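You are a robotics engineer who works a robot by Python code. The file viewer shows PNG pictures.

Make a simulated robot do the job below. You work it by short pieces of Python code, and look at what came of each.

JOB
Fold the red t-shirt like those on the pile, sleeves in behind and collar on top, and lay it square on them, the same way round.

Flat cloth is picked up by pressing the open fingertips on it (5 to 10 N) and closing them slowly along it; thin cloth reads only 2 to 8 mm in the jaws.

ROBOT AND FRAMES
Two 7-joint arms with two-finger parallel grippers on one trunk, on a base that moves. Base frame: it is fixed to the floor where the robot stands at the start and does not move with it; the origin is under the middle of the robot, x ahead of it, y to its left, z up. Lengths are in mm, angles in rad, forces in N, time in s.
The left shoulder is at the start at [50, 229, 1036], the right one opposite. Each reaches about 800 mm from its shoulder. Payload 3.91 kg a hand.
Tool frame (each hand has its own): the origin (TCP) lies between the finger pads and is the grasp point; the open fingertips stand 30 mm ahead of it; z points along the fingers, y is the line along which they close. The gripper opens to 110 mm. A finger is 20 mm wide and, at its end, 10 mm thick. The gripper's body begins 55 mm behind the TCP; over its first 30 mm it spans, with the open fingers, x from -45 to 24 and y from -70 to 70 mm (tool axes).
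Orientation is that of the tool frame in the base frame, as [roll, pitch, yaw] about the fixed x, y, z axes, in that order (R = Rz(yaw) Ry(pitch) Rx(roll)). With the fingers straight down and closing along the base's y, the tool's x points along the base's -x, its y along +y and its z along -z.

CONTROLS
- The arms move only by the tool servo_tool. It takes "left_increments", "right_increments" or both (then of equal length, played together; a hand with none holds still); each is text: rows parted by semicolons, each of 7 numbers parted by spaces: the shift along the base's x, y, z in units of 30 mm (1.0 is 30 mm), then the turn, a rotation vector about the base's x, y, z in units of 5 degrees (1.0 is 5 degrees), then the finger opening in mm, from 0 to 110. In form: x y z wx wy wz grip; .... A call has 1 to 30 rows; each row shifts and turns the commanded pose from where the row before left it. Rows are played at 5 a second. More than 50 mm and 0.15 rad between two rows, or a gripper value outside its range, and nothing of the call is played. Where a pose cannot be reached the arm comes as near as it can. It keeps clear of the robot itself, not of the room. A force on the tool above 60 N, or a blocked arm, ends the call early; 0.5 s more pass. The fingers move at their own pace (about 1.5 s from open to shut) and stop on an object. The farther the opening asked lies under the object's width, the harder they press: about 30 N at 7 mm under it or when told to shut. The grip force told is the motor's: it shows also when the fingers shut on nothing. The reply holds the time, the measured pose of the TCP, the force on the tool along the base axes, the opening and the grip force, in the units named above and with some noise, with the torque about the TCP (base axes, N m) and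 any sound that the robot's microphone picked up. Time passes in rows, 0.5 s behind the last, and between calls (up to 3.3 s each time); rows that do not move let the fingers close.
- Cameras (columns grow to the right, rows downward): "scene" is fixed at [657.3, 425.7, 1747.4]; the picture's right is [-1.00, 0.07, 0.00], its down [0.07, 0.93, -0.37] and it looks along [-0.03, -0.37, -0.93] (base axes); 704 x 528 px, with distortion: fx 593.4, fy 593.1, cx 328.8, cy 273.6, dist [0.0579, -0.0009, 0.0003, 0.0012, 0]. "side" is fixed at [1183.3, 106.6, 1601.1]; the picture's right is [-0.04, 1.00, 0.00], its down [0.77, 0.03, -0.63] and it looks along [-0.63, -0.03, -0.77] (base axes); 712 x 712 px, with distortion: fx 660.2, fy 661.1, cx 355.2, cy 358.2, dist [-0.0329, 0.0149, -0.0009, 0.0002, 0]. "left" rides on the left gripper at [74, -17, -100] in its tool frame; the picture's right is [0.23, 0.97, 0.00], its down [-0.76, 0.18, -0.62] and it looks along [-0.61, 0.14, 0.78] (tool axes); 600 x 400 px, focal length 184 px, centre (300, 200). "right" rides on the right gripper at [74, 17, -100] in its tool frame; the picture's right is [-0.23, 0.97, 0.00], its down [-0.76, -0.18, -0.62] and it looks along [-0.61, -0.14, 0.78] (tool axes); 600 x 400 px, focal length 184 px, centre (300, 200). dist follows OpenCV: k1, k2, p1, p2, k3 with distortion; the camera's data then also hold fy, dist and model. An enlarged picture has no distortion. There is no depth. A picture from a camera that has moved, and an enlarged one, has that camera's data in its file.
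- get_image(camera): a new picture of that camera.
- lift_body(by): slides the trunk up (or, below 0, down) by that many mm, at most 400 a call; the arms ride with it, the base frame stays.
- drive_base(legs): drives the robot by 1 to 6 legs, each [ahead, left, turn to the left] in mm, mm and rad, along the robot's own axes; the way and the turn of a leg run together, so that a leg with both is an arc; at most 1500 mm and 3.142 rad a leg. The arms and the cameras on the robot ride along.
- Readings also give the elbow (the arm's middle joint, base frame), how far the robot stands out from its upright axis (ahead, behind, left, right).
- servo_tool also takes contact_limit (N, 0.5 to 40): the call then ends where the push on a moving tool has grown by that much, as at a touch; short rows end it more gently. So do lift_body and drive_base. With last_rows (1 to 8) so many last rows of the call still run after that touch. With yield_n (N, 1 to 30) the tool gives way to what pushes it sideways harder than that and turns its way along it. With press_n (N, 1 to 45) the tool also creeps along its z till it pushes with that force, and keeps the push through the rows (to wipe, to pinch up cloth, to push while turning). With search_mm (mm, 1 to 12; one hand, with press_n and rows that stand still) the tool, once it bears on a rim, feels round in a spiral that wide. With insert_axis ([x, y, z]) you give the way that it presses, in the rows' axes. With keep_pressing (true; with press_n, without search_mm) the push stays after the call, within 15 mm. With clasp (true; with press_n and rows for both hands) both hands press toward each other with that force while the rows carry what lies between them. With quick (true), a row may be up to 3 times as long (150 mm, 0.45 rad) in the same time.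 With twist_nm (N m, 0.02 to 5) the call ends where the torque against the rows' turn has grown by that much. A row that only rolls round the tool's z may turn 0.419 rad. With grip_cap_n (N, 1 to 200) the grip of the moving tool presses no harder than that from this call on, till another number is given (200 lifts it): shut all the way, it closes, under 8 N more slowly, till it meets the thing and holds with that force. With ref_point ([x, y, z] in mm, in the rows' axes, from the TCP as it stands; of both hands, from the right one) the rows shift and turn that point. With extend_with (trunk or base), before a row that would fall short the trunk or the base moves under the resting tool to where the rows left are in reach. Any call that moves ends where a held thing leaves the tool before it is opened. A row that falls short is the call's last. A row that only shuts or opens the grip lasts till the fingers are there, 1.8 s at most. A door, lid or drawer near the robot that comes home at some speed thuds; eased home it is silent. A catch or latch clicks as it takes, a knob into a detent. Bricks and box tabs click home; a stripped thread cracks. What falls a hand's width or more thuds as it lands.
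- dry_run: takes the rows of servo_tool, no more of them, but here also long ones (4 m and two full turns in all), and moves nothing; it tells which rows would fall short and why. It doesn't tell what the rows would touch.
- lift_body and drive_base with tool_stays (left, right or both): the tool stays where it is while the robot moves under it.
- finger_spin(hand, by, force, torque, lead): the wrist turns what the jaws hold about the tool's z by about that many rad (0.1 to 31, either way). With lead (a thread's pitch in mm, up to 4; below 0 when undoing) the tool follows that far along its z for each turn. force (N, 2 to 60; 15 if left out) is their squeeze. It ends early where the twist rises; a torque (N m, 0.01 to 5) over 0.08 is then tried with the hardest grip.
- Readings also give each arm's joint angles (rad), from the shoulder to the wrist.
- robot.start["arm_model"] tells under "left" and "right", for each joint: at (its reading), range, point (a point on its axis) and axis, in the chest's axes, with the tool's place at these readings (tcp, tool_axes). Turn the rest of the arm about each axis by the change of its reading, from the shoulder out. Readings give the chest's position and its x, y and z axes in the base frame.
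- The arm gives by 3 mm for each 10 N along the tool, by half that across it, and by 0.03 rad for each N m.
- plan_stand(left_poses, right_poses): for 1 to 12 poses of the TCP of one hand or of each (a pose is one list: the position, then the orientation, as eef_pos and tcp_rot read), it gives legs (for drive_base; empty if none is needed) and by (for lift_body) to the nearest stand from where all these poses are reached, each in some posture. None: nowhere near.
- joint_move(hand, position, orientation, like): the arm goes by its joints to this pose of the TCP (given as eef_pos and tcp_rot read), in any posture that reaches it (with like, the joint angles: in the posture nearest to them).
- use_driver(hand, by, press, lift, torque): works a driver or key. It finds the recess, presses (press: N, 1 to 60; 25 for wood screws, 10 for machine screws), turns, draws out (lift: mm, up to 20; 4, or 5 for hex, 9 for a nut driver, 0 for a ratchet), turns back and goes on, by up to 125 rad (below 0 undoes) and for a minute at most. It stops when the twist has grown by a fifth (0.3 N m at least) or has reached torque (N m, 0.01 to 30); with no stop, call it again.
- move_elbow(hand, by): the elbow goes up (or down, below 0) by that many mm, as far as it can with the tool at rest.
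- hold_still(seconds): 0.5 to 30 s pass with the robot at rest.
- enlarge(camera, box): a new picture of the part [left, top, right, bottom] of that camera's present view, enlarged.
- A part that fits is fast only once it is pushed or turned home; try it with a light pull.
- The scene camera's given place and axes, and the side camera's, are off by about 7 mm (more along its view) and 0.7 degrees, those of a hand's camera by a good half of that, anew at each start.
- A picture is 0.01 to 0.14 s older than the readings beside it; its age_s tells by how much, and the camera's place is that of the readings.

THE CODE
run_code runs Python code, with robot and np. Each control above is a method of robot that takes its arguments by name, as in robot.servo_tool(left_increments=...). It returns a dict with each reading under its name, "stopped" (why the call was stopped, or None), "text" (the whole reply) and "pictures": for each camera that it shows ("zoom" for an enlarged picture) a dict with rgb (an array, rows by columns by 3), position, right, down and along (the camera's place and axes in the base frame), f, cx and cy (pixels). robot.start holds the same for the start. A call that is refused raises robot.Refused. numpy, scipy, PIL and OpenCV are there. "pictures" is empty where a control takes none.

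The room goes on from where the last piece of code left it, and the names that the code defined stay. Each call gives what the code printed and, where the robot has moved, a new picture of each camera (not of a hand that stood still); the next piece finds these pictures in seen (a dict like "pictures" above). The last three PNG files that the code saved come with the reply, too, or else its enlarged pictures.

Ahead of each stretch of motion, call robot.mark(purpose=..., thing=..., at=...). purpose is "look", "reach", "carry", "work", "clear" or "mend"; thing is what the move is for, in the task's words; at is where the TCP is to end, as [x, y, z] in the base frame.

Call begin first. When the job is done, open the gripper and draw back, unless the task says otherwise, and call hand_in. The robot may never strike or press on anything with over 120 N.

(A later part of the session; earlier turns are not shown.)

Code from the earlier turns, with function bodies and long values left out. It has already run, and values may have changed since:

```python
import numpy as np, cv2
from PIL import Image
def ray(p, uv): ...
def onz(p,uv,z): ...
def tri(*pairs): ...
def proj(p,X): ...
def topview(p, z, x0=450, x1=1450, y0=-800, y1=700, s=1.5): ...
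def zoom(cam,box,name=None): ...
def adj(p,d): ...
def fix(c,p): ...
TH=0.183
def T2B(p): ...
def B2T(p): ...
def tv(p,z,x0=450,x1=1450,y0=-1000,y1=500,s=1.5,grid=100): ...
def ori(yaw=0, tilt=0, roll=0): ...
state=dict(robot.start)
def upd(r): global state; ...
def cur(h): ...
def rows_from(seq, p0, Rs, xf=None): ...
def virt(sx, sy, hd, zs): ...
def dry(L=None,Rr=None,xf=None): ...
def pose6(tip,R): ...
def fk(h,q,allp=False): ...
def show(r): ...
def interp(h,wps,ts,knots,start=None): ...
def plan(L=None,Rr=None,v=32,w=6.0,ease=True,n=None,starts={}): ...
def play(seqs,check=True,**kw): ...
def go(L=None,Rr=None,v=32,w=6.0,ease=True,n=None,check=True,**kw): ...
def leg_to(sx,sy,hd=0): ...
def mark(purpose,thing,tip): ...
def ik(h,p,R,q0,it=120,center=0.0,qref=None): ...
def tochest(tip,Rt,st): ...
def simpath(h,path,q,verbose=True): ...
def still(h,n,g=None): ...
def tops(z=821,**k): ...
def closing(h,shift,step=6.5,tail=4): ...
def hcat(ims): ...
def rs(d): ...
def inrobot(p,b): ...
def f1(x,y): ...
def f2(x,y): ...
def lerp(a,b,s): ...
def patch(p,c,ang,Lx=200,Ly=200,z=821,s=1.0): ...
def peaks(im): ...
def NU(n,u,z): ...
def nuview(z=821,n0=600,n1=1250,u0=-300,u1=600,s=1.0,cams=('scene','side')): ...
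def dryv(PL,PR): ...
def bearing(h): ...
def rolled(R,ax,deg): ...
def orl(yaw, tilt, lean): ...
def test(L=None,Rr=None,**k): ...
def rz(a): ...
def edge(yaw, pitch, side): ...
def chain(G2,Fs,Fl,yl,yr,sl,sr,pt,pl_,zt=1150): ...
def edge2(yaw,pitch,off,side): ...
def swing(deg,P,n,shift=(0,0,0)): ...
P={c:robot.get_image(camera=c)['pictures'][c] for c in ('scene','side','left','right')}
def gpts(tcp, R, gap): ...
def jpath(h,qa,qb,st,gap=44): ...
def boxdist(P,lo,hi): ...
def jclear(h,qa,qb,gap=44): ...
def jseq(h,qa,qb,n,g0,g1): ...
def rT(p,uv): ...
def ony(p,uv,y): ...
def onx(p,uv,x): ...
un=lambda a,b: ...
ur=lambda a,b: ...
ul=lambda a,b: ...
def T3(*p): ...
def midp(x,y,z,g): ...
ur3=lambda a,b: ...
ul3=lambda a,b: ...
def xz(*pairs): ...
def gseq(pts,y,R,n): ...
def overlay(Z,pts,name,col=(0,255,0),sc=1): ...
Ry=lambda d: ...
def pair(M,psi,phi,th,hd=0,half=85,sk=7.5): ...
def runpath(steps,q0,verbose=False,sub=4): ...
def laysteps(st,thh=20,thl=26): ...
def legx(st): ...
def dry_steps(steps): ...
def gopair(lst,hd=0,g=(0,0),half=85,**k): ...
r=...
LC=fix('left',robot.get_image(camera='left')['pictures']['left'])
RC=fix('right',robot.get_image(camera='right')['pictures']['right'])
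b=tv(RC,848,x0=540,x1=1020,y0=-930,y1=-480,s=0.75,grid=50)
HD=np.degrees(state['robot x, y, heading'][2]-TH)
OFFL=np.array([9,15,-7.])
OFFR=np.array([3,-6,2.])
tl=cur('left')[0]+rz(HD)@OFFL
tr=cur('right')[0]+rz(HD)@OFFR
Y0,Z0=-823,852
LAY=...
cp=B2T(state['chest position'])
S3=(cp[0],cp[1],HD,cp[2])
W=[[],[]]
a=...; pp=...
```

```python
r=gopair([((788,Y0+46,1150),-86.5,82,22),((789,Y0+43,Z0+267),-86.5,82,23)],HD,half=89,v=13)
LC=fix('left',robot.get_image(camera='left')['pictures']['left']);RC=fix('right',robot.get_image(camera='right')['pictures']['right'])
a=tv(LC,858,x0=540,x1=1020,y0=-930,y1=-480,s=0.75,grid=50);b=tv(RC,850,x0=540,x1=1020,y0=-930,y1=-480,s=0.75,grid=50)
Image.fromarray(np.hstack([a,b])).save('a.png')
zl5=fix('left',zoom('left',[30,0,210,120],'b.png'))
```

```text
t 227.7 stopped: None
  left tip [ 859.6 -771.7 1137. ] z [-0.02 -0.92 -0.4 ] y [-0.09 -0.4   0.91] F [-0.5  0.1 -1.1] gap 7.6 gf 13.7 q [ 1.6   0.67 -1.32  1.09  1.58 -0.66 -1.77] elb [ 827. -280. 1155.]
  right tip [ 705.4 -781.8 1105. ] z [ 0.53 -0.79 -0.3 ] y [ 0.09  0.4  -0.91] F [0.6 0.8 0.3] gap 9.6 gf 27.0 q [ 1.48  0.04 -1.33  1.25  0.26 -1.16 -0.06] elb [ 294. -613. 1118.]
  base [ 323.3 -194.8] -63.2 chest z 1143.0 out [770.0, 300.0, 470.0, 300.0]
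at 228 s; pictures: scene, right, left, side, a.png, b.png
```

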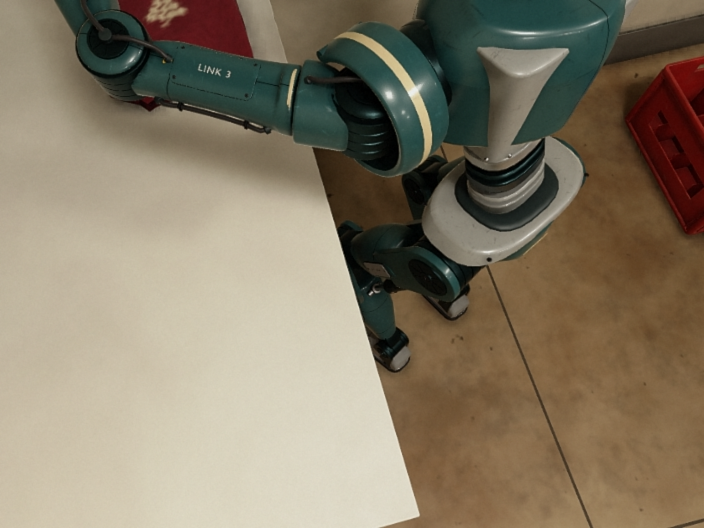

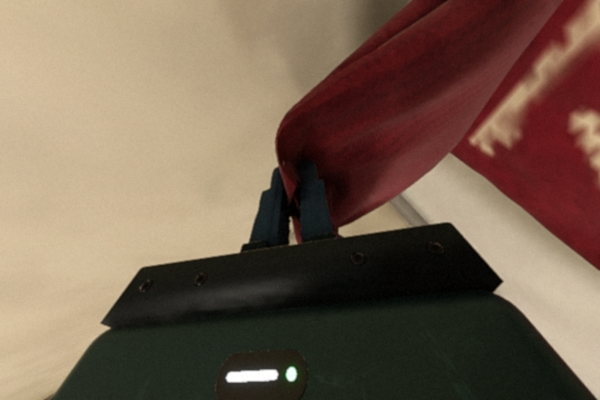

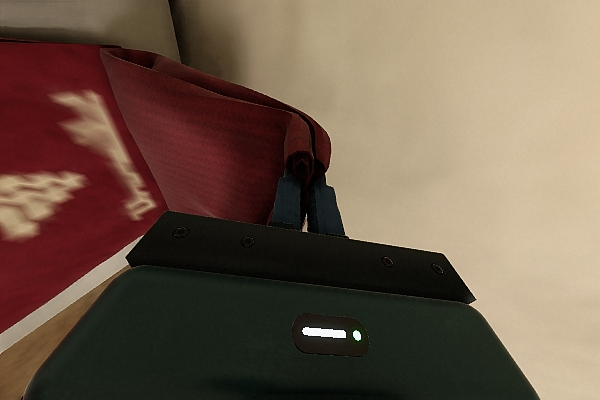

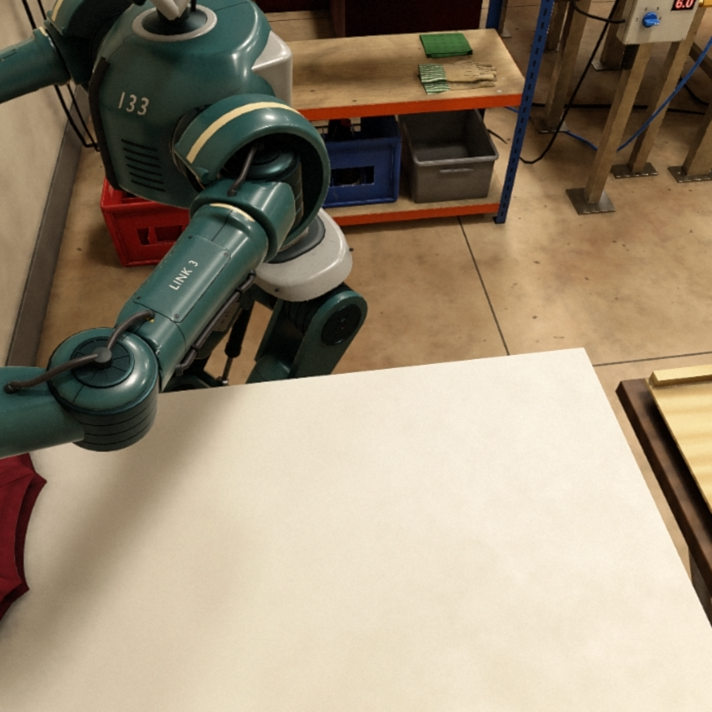

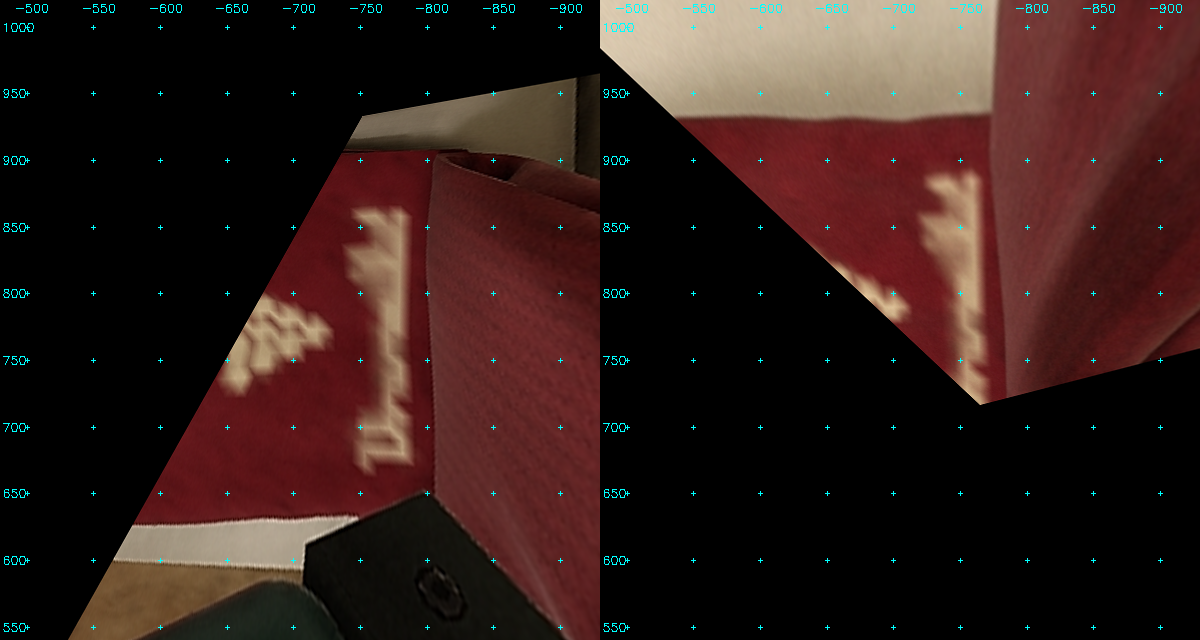

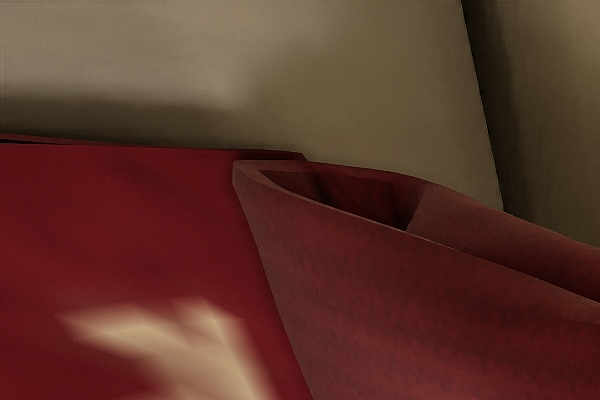

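```python
Y0=-820
LAY=[((791,-792,1117),-86.3,82,23),((791,-786,Z0+252),-86.3,82,24),((791,Y0+60,Z0+229),-86.6,80,27),((791,Y0+110,Z0+186),-87.2,74,32),
     ((791.5,Y0+162,Z0+140),-88,62,35),((792,Y0+208,Z0+93),-88.5,46,34),((793,Y0+242,Z0+56),-89,30,31),((793,Y0+260,Z0+31),-89,18,28)]
r=gopair(LAY[:5],HD,half=89,v=13)
LC=fix('left',robot.get_image(camera='left')['pictures']['left']);RC=fix('right',robot.get_image(camera='right')['pictures']['right'])
a=tv(LC,858,x0=540,x1=1020,y0=-930,y1=-480,s=0.75,grid=50);b=tv(RC,850,x0=540,x1=1020,y0=-930,y1=-480,s=0.75,grid=50)
Image.fromarray(np.hstack([a,b])).save('a.png')
zl5=fix('left',zoom('left',[100,0,370,180],'b.png'));zr5=fix('right',zoom('right',[240,0,510,180],'c.png'))
```

```text
t 232.1 stopped: None
  left tip [ 862.  -648.6 1009.4] z [ 0.   -0.82 -0.57] y [-0.04 -0.57  0.82] F [-0.5 -0.  -1. ] gap 7.6 gf 12.5 q [ 1.47  1.05 -1.45  1.59  1.42 -0.64 -1.49] elb [ 862. -167. 1128.]
  right tip [ 707.8 -661.   979.7] z [ 0.55 -0.69 -0.46] y [ 0.04  0.58 -0.82] F [0.6 0.1 0.4] gap 9.6 gf 26.5 q [ 1.26 -0.01 -1.41  1.48  0.2  -1.35  0.14] elb [ 300. -593. 1051.]
  base [ 323.3 -194.8] -63.2 chest z 1142.6 out [660.0, 300.0, 550.0, 300.0]
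at 233 s; pictures: scene, right, left, side, a.png, b.png, c.png
```

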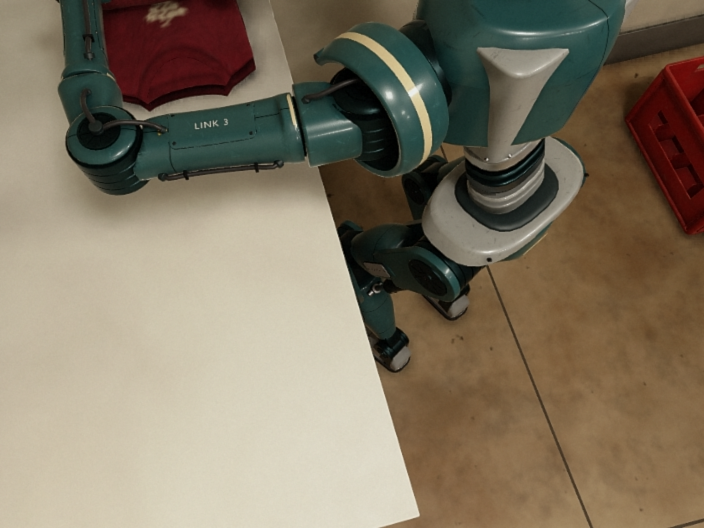

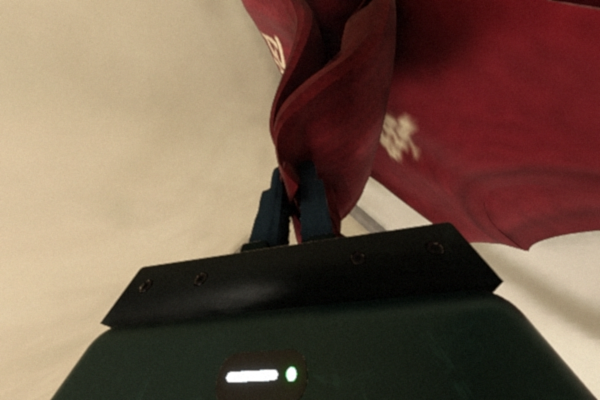

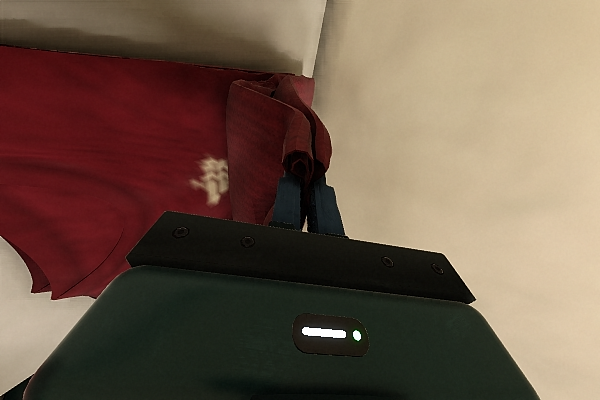

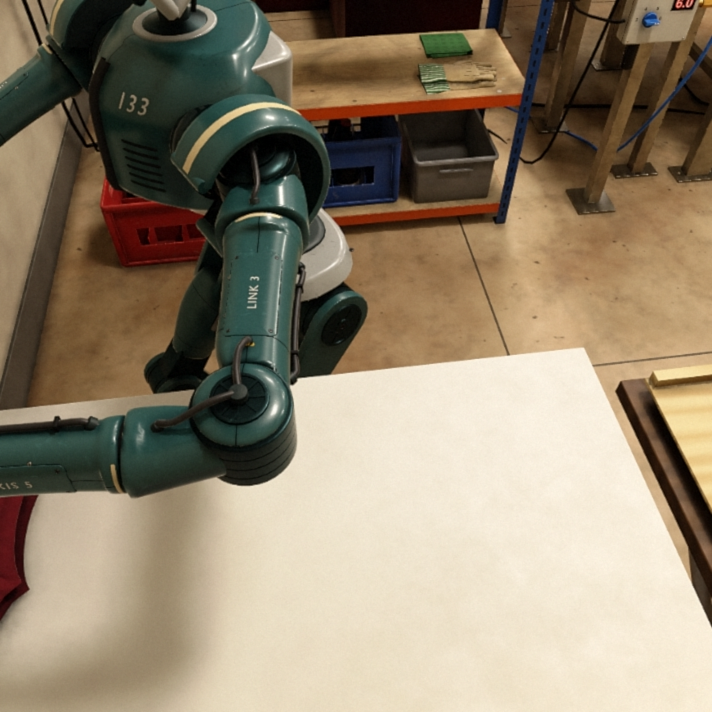

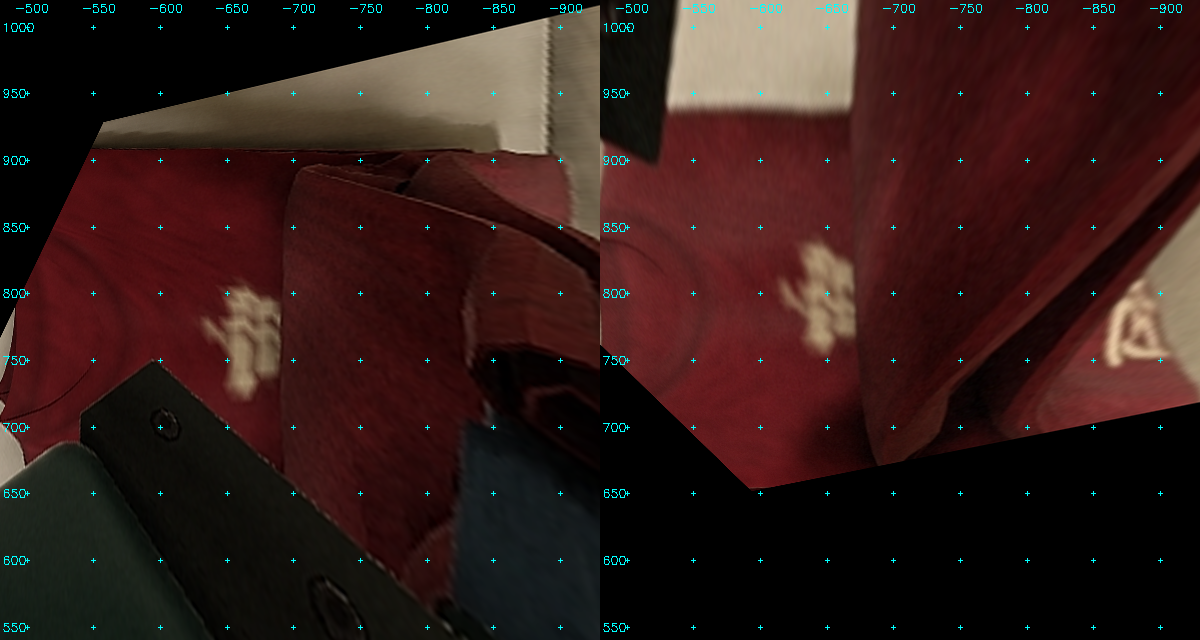

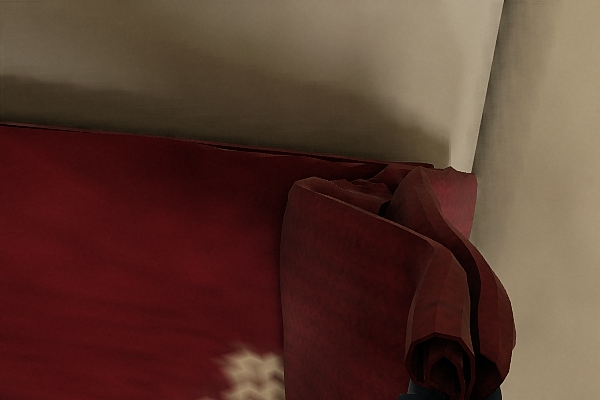

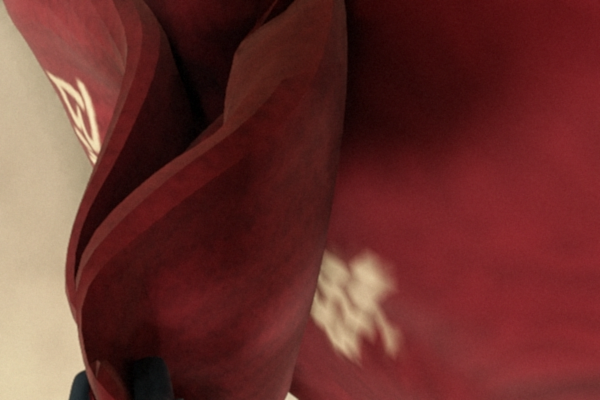

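```python
print(B2T(zl5['position']))
oz=lambda p,uv,z:tuple(int(round(a)) for a in B2T(onz(p,uv,z)))
print('pile end',[oz(zl5,(432,165),z) for z in(835,845,855)])
print('our end',[oz(zl5,(476,175),z) for z in(855,865,875,885,895)])
print('our end2',[oz(zl5,(470,240),z) for z in(865,875,885,895)])
print('right cam',B2T(zr5['position']),'our end',[oz(zr5,(2,8),z) for z in(860,870,880,890)],[oz(zr5,(48,72),z) for z in(860,870,880,890)])
zoom('left',[260,40,350,140],'a.png');zoom('right',[200,0,420,147],'b.png')
```

```text
[ 935.33044411 -530.91374552 1073.74936498]
pile end [(904, -865, 835), (906, -851, 845), (907, -837, 855)]
our end [(902, -906, 855), (904, -888, 865), (905, -871, 875), (907, -854, 885), (908, -837, 895)]
our end2 [(852, -900, 865), (856, -883, 875), (860, -865, 885), (864, -847, 895)]
right cam [ 576.83553471 -593.98832523 1000.93131695] our end [(715, -913, 860), (705, -890, 870), (695, -868, 880), (685, -845, 890)] [(741, -884, 860), (729, -863, 870), (717, -843, 880), (706, -822, 890)]
at 234 s; pictures: a.png, b.png
```

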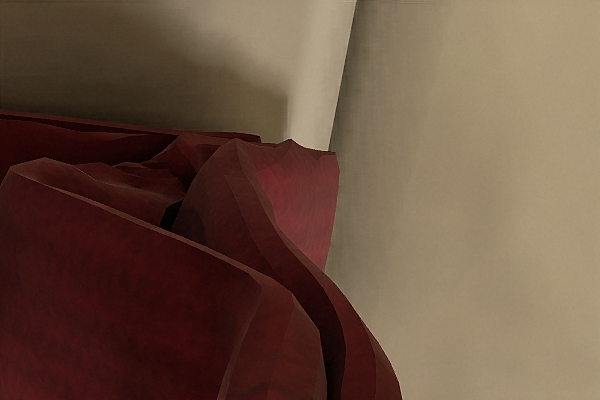

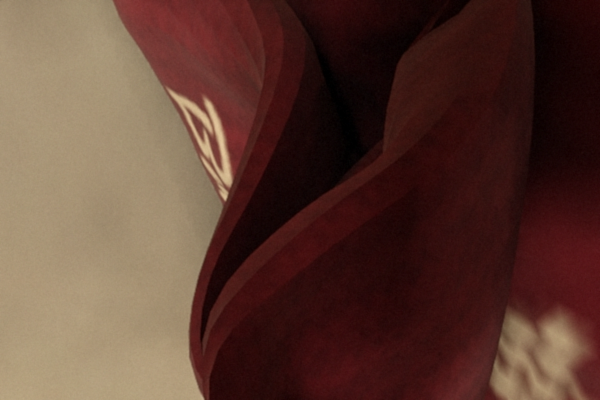

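```python
r=gopair(LAY[5:],HD,half=89,v=13,contact_limit=6)
LC=fix('left',robot.get_image(camera='left')['pictures']['left']);RC=fix('right',robot.get_image(camera='right')['pictures']['right'])
zl5=fix('left',zoom('left',[130,20,430,220],'b.png'));zr5=fix('right',zoom('right',[170,0,500,220],'c.png'))
zs=fix('scene',zoom('scene',[60,0,290,150],'a.png'))
```

```text
t 240.8 stopped: None
  left tip [ 863.8 -545.5  893.8] z [ 0.01 -0.88 -0.47] y [ 0.03 -0.47  0.88] F [-0.5 -0.2 -0.7] gap 7.6 gf 12.8 q [ 1.08  1.34 -1.47  1.83  1.01 -0.16 -1.17] elb [ 856.  -70. 1102.]
  right tip [ 709.  -567.6  877.9] z [ 0.55 -0.73 -0.4 ] y [-0.03  0.46 -0.89] F [1.1 0.1 1.7] gap 9.6 gf 26.5 q [ 1.09 -0.15 -1.69  1.46 -0.06 -1.46  0.3 ] elb [ 327. -549. 1001.]
  base [ 323.3 -194.8] -63.2 chest z 1143.4 out [570.0, 300.0, 590.0, 300.0]
at 241 s; pictures: scene, right, left, side, b.png, c.png, a.png
```

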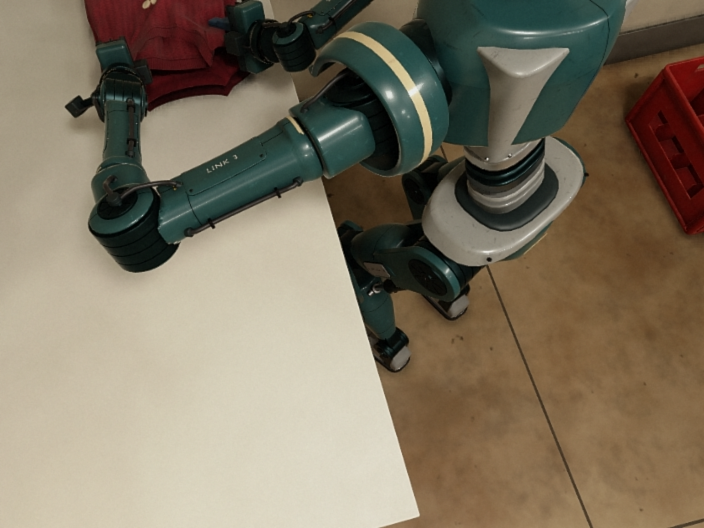

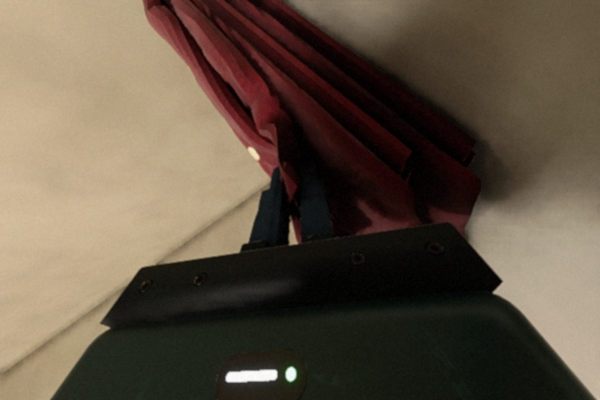

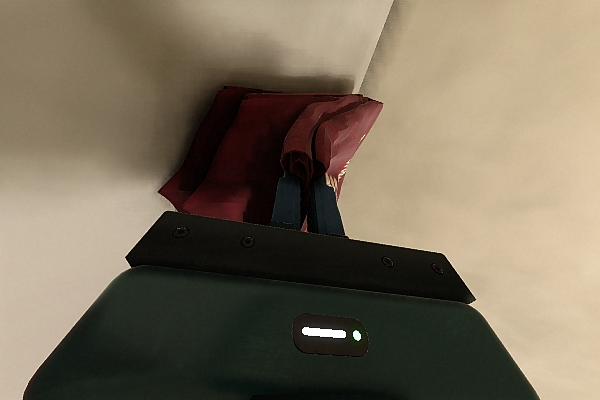

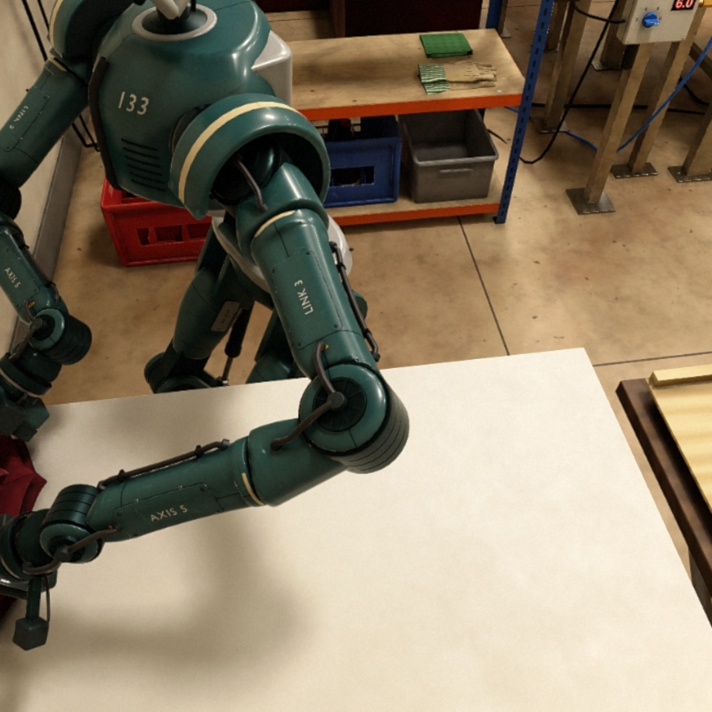

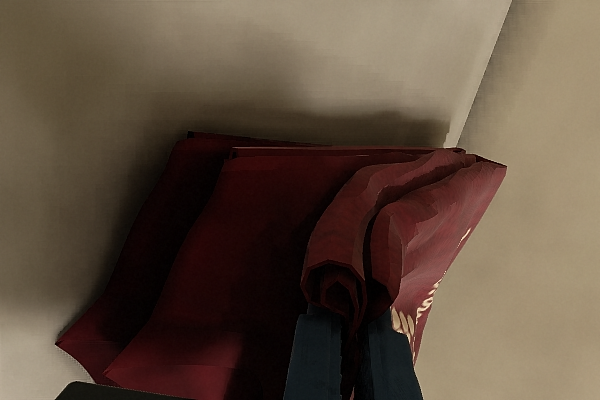

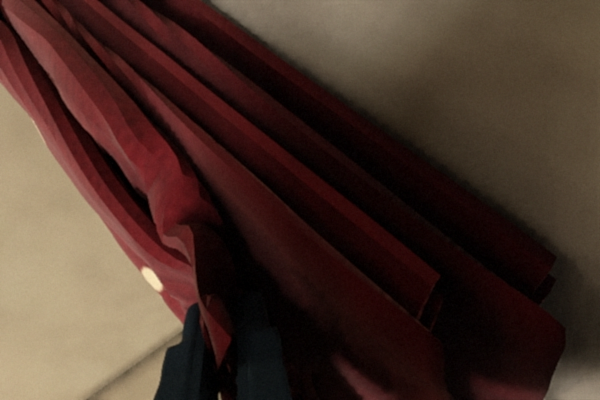

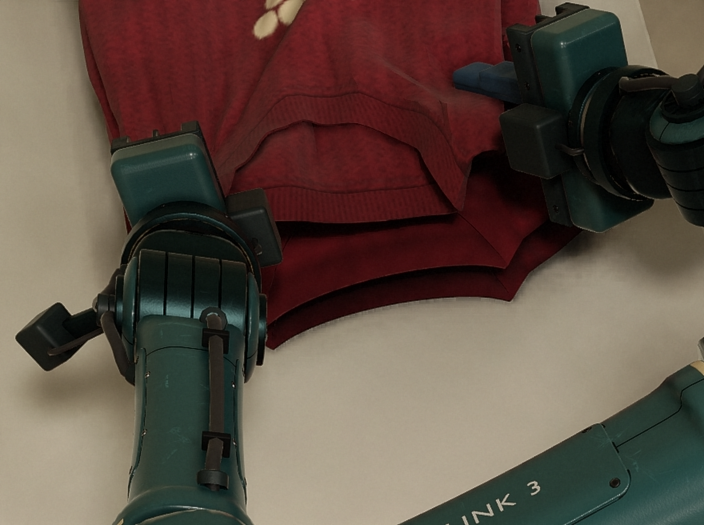

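```python
print('pile collar tip top',[oz(zs,(503,268),z) for z in(835,845,855)],'lower',[oz(zs,(511,301),z) for z in(818,825,835)])
print('pile back collar',[oz(zs,(400,270),z) for z in(840,850)])
print('our collar tip',[oz(zs,(460,212),z) for z in(870,885,900,915)])
print('our back collar',[oz(zs,(360,222),z) for z in(870,885,900,915)])
print('our front collar low',[oz(zs,(310,95),z) for z in(870,885,900)])
print('R fingertip',[oz(zs,(455,77),z) for z in(885,890,895)], cur('right')[0]+[0,0,0])
print('far edge ours',[oz(zs,(85,5),z) for z in(865,880)],[oz(zs,(112,110),z) for z in(865,880)],'pile',[oz(zs,(78,10),z) for z in(845,)],[oz(zs,(98,100),z) for z in(845,)])
print('near edge ours',[oz(zs,(500,15),z) for z in(865,880)])
print('cam L',B2T(zl5['position']))
for nm,uv in dict(pile_sh=(233,148),pile_end=(462,151),our_end=(506,165),our_end_low=(475,157)).items():
    print(nm,[oz(zl5,uv,z) for z in(845,855,865,875,885,895)],[tuple(int(a) for a in onx(zl5,uv,x)) for x in(903,907,911)])
zr6=fix('right',zoom('right',[100,0,280,120],'a.png'));zl6=fix('left',zoom('left',[300,70,400,137],'b.png'))
print('cam R',B2T(zr5['position']))
for nm,uv in dict(pile_hem=(437,277),pile_sh=(445,345),low_hem=(555,260),low_sh=(565,325),our_hem=(213,323)).items():
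    print(nm,[tuple(int(a) for a in onx(zr5,uv,x)) for x in(645,652,660,670)])
```

```text
pile collar tip top [(711, -472, 835), (711, -464, 845), (711, -455, 855)] lower [(711, -461, 818), (711, -455, 825), (711, -447, 835)]
pile back collar [(772, -482, 840), (771, -473, 850)]
our collar tip [(728, -489, 870), (728, -476, 885), (728, -462, 900), (728, -449, 915)]
our back collar [(787, -496, 870), (786, -483, 885), (785, -469, 900), (784, -455, 915)]
our front collar low [(801, -600, 870), (800, -584, 885), (798, -569, 900)]
R fingertip [(713, -577, 885), (713, -572, 890), (713, -567, 895)] [ 708.98826571 -567.58009806  877.93837895]
far edge ours [(928, -711, 865), (924, -694, 880)] [(921, -622, 865), (917, -606, 880)] pile [(937, -731, 845)] [(933, -653, 845)]
near edge ours [(676, -641, 865), (677, -625, 880)]
cam L [ 934.46329113 -419.10138356  939.70374073]
pile_sh [(906, -532, 845), (909, -520, 855), (912, -508, 865), (915, -497, 875), (918, -485, 885), (921, -473, 895)] [(903, -543, 836), (907, -527, 849), (911, -511, 863)]
pile_end [(900, -942, 845), (904, -887, 855), (907, -832, 865), (911, -777, 875), (915, -721, 885), (918, -666, 895)] [(903, -895, 853), (907, -835, 864), (911, -774, 875)]
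our_end [(856, -1657, 845), (865, -1526, 855), (873, -1395, 865), (881, -1265, 875), (889, -1134, 885), (898, -1003, 895)] [(903, -917, 902), (907, -854, 906), (911, -790, 911)]
our_end_low [(891, -1060, 845), (895, -992, 855), (900, -925, 865), (904, -857, 875), (909, -789, 885), (914, -722, 895)] [(903, -878, 872), (907, -820, 881), (911, -761, 889)]
cam R [ 577.15902264 -502.20588731  897.98633707]
pile_hem [(645, -516, 849), (652, -517, 844), (660, -519, 838), (670, -521, 831)]
pile_sh [(645, -504, 859), (652, -504, 855), (660, -504, 850), (670, -504, 844)]
low_hem [(645, -504, 829), (652, -504, 822), (660, -504, 814), (670, -505, 804)]
low_sh [(645, -493, 839), (652, -493, 833), (660, -491, 826), (670, -490, 818)]
our_hem [(645, -538, 893), (652, -541, 892), (660, -546, 891), (670, -551, 891)]
at 241 s; pictures: a.png, b.png
```

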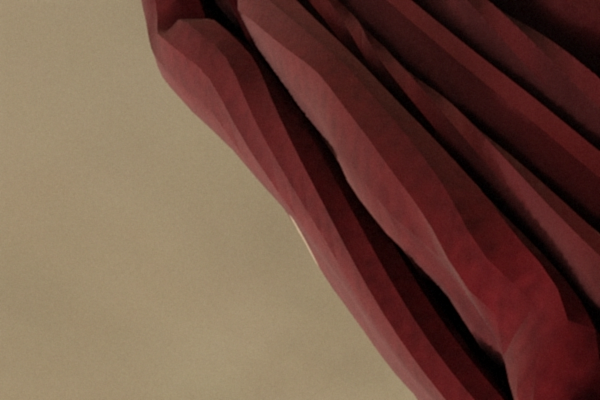

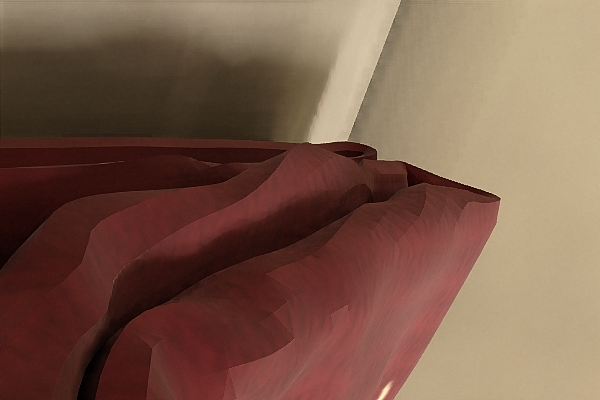

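```python
pl,Rl=cur('left');pr,Rr_=cur('right')
r=go([(pl+[-2,0,-2],Rl,0)],[(pr+[-9,1,3],Rr_,0)],n=4,contact_limit=5)
if r is not None and not r['stopped']:
    pl,Rl=cur('left');pr,Rr_=cur('right')
    hl=-Rl[:,2]*[1,1,0];hl/=np.linalg.norm(hl);hr=-Rr_[:,2]*[1,1,0];hr/=np.linalg.norm(hr)
    mark('clear','red t-shirt',pl+hl*130+[0,0,0])
    sL=[(pl+[0,0,4*s],Rl,g) for s,g in((.25,18),(.5,28),(.75,38),(1,46),(1,46))]
    sR=[(pr+[0,0,8*s],Rr_,g) for s,g in((.35,18),(.7,28),(1,38),(1,46),(1,46))]
    ds=np.cumsum([4,8,11,12,12,13,14,15,16,14,8])
    sL+=[(pl+hl*d+[0,0,4+max(0,d-70)*0.25],Rl,46) for d in ds];sR+=[(pr+hr*d+[0,0,8+max(0,d-70)*0.25],Rr_,46) for d in ds]
    r=play({'left':sL,'right':sR})
    zs=fix('scene',zoom('scene',[60,0,290,150],'a.png'))
```

```text
t 242.3 stopped: None
  left tip [ 861.7 -545.3  891.9] z [ 0.01 -0.88 -0.47] y [ 0.03 -0.47  0.88] F [-0.3 -0.2 -0.8] gap 7.6 gf 12.9 q [ 1.05  1.34 -1.45  1.83  0.97 -0.17 -1.14] elb [ 855.  -70. 1100.]
  right tip [ 699.7 -566.8  881. ] z [ 0.55 -0.73 -0.4 ] y [-0.03  0.46 -0.89] F [1.3 0.2 1.9] gap 9.6 gf 26.8 q [ 1.09 -0.13 -1.69  1.51 -0.06 -1.48  0.3 ] elb [ 319. -555. 1001.]
  base [ 323.3 -194.8] -63.2 chest z 1143.4 out [570.0, 300.0, 590.0, 300.0]
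t 245.9 stopped: None
  left tip [ 859.3 -418.1  909.8] z [ 0.01 -0.88 -0.47] y [ 0.03 -0.47  0.88] F [-0.1  0.  -0.7] gap 46.0 gf 0.1 q [ 1.47  1.76 -1.95  2.08  2.21 -0.11 -2.45] elb [ 809.   45. 1140.]
  right tip [ 622.9 -464.5  903.3] z [ 0.55 -0.73 -0.4 ] y [-0.03  0.46 -0.89] F [0.6 0.3 0.7] gap 46.4 gf 0.0 q [ 1.03 -0.14 -1.78  1.89 -0.13 -1.9   0.34] elb [ 320. -541.  983.]
  base [ 323.3 -194.8] -63.2 chest z 1143.3 out [460.0, 300.0, 590.0, 300.0]
at 246 s; pictures: scene, right, left, side, a.png
```

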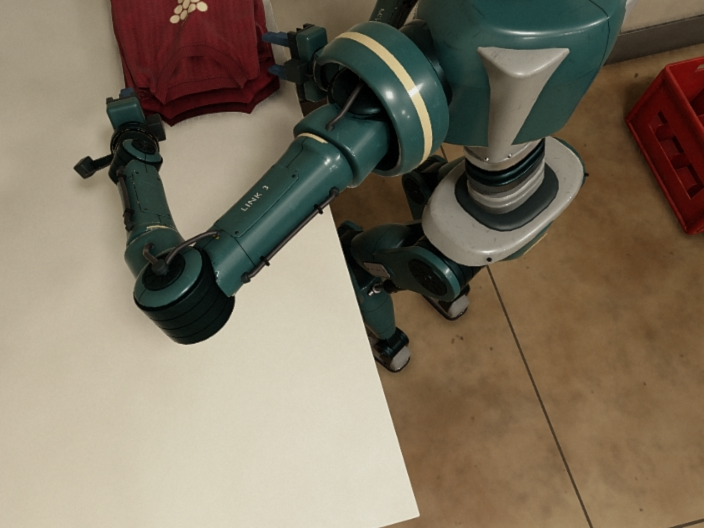

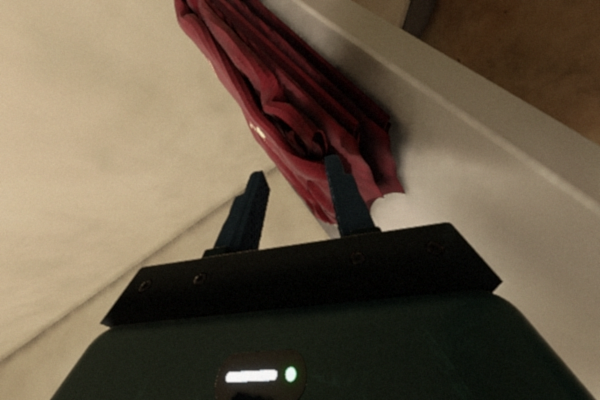

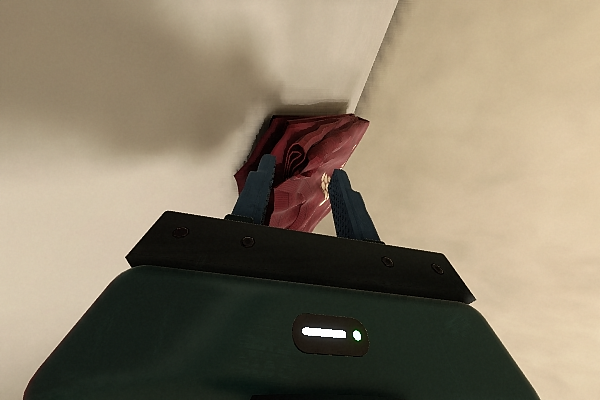

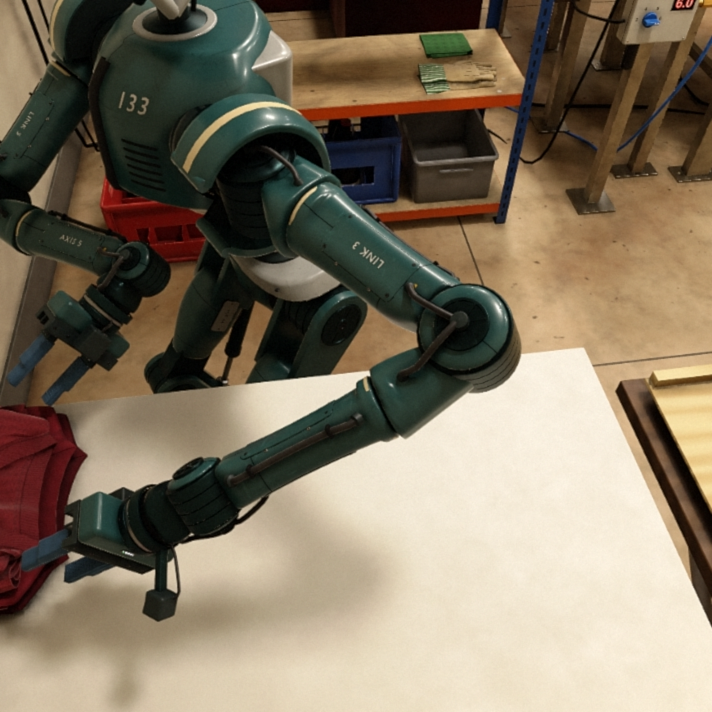

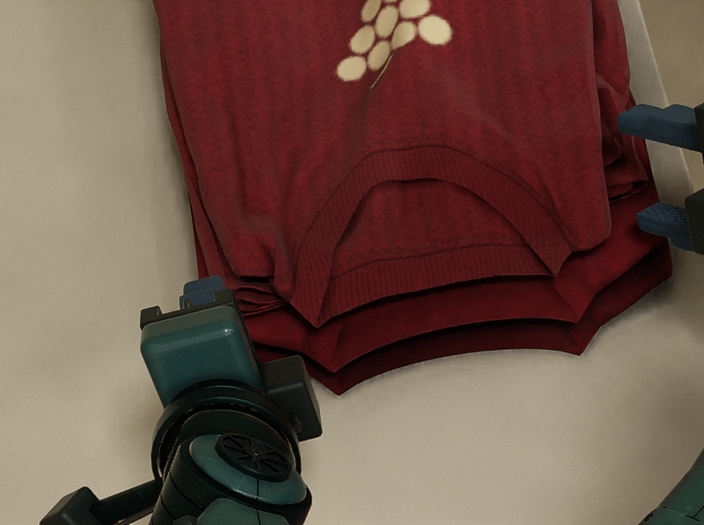

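```python
zs=fix('scene',zoom('scene',[60,0,290,150]))
print('lower tips',oz(zs,(582,355),820),oz(zs,(338,395),820),'shoulder',oz(zs,(671,277),822))
print('mid tips',oz(zs,(579,321),843),oz(zs,(333,373),843),'shoulder',oz(zs,(667,240),845))
print('our tips',[oz(zs,(556,276),z) for z in(860,870)],[oz(zs,(317,328),z) for z in(860,870)])
SC=fix('scene',robot.get_image(camera='scene')['pictures']['scene']);SD=fix('side',robot.get_image(camera='side')['pictures']['side'])
SC0=fix('scene',P['scene']);SD0=fix('side',P['side'])
kw=dict(x0=540,x1=1000,y0=-760,y1=-360,s=0.8,grid=50)
Image.fromarray(np.vstack([np.hstack([tv(SC0,830,**kw),tv(SC,830,**kw)]),np.hstack([tv(SD0,830,**kw),tv(SD,830,**kw)])])).save('a.png')
zl7=fix('left',zoom('left',[210,95,400,235],'b.png'));zr7=fix('right',zoom('right',[130,0,470,240],'c.png'))
```

```text
lower tips (677, -409, 820) (824, -416, 820) shoulder (612, -452, 822)
mid tips (674, -416, 843) (822, -414, 843) shoulder (611, -461, 845)
our tips [(682, -438, 860), (682, -430, 870)] [(824, -435, 860), (823, -426, 870)]
at 246 s; pictures: a.png, b.png, c.png
```

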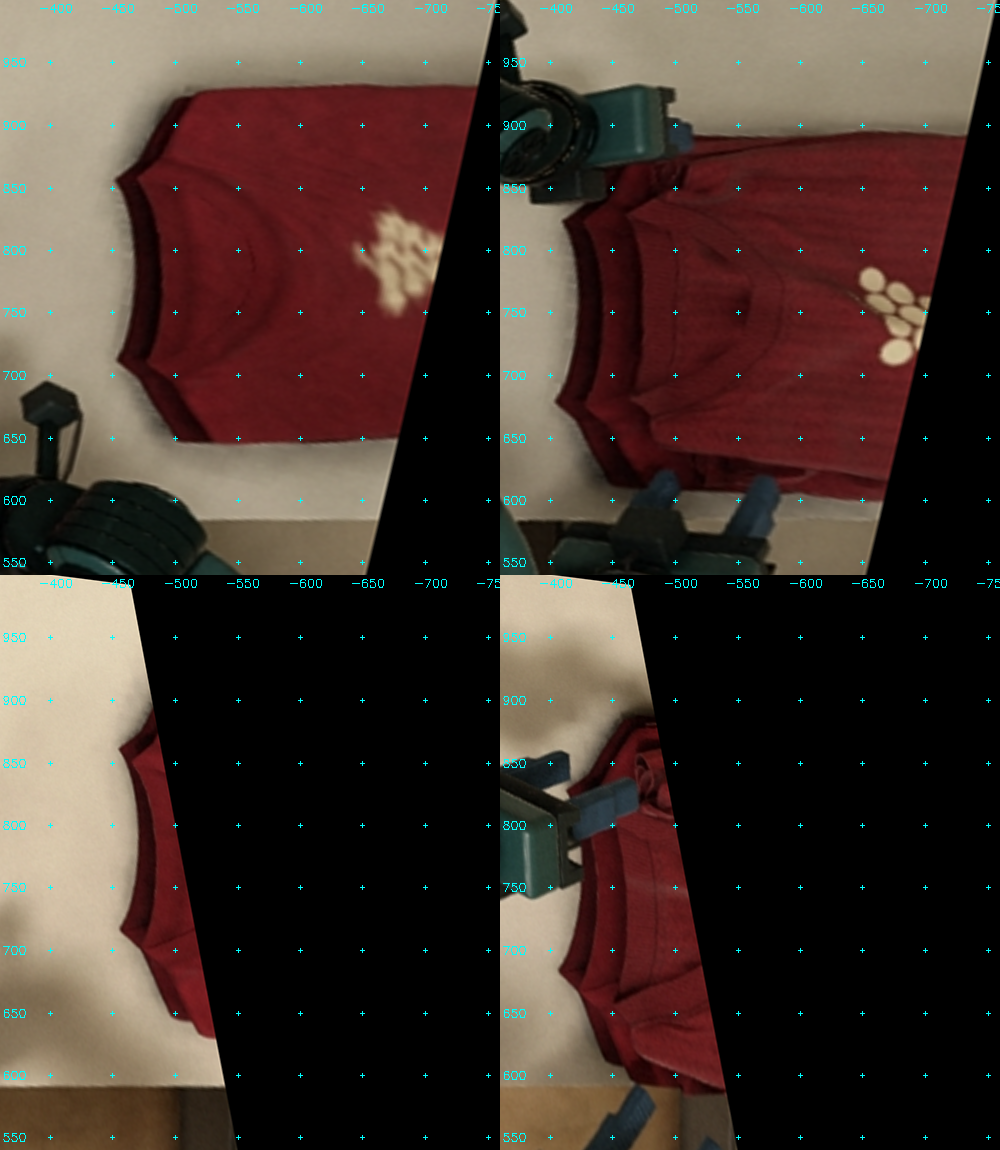

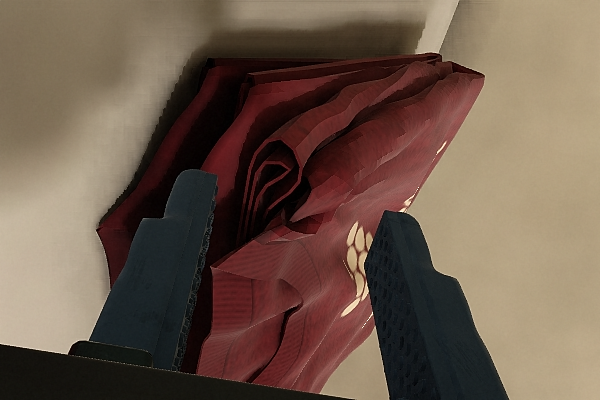

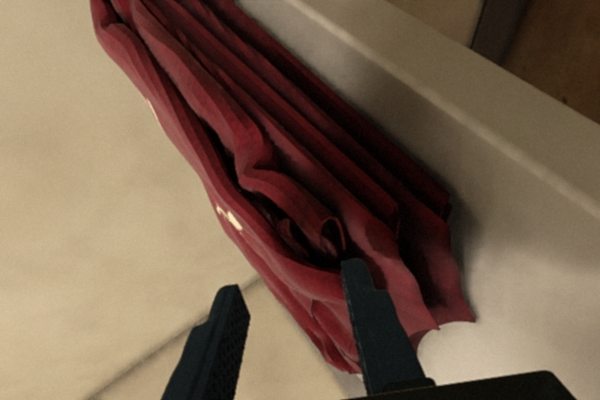

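```python
zd=fix('side',zoom('side',[0,390,230,620],'a.png'))
zl8=fix('left',zoom('left',[255,100,385,187],'b.png'))
zr8=fix('right',zoom('right',[140,0,320,120],'c.png'))
print(B2T(zl8['position']),B2T(zr8['position']))
```

```text
[ 930.3524377  -291.31129415  955.09789324] [ 491.08403432 -399.12094283  922.89035757]
at 246 s; pictures: a.png, b.png, c.png
```

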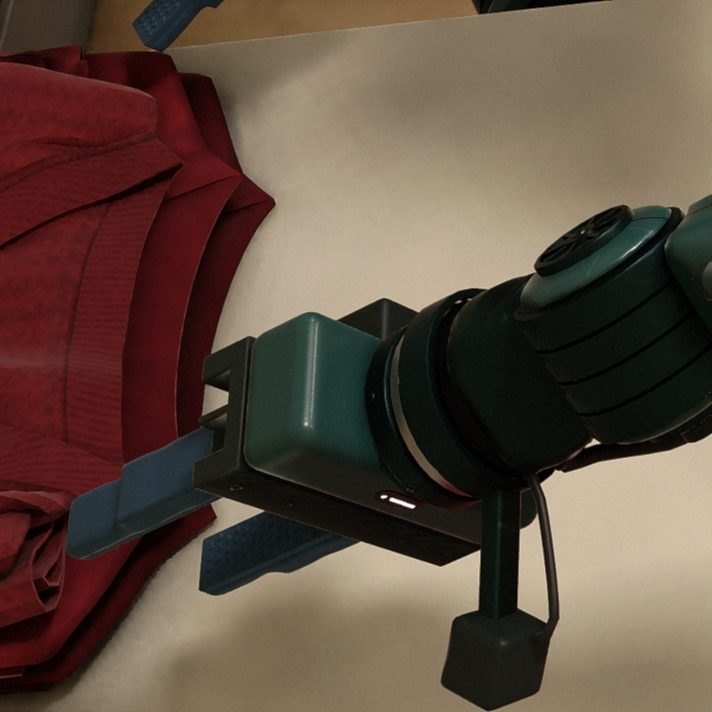

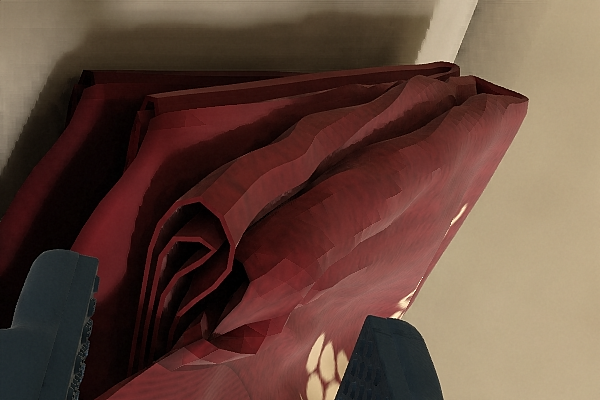

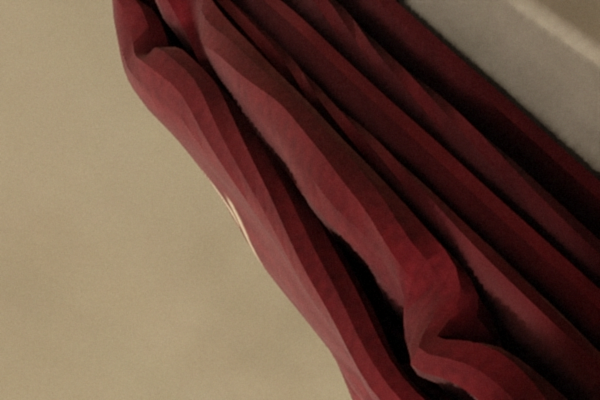

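```python
print('near tips: low',T3((zs,(582,355)),(zd,(275,203))),'mid',T3((zs,(579,321)),(zd,(243,176))),'ours',T3((zs,(556,276)),(zd,(183,164))))
print('near shoulder: low',T3((zs,(671,277)),(zd,(210,77))),'mid',T3((zs,(667,240)),(zd,(171,55))),'ours',T3((zs,(609,238)),(zd,(155,97))))
print('far tip low',T3((zs,(338,395)),(zd,(216,517))))
print('left cam: low tip',T3((zs,(338,395)),(zl7,(97,230))),'ours',T3((zs,(317,328)),(zl7,(211,266))))
print('right cam low near tip',[tuple(int(a) for a in onx(zr7,(475,320),x)) for x in(677,)],'mid',[tuple(int(a) for a in onx(zr7,(438,328),x)) for x in(675,)])
for nm,uv in dict(pile_sh=(150,96),pile_end=(457,64),our_end_low=(476,78),our_end=(527,99),our_hem=(232,243)).items():
    print(nm,[tuple(int(a) for a in onx(zl8,uv,x)) for x in(840,850,858,864,870)])
for nm,uv in dict(our_end=(112,5),our_end2=(125,70)).items():
    print(nm,[tuple(int(a) for a in onx(zr8,uv,x)) for x in(595,605,615,625)])
```

```text
near tips: low (array([ 677., -410.,  818.]), [0.4, 0.4]) mid (array([ 675., -418.,  840.]), [0.7, 0.7]) ours (array([ 682., -434.,  865.]), [0.1, 0.1])
near shoulder: low (array([ 613., -443.,  833.]), [0.5, 0.5]) mid (array([ 612., -454.,  851.]), [1.0, 1.0]) ours (array([ 647., -450.,  868.]), [0.8, 0.8])
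far tip low (array([ 824., -416.,  821.]), [0.1, 0.1])
left cam: low tip (array([ 824., -406.,  843.]), [6.6, 6.6]) ours (array([ 824., -420.,  884.]), [4.5, 4.5])
right cam low near tip [(677, -407, 824)] mid [(675, -416, 845)]
pile_sh [(840, -586, 801), (850, -554, 818), (858, -528, 832), (864, -508, 842), (870, -488, 852)]
pile_end [(840, -900, 849), (850, -832, 861), (858, -778, 870), (864, -738, 877), (870, -698, 884)]
our_end_low [(840, -876, 867), (850, -812, 877), (858, -760, 885), (864, -721, 891), (870, -682, 897)]
our_end [(840, -872, 902), (850, -808, 908), (858, -756, 912), (864, -718, 916), (870, -679, 919)]
our_hem [(840, -497, 881), (850, -475, 889), (858, -456, 896), (864, -443, 900), (870, -429, 905)]
our_end [(595, -715, 896), (605, -745, 893), (615, -775, 891), (625, -806, 888)]
our_end2 [(595, -676, 906), (605, -703, 905), (615, -730, 903), (625, -757, 901)]
at 246 s; pictures: none, as the robot has not moved
```

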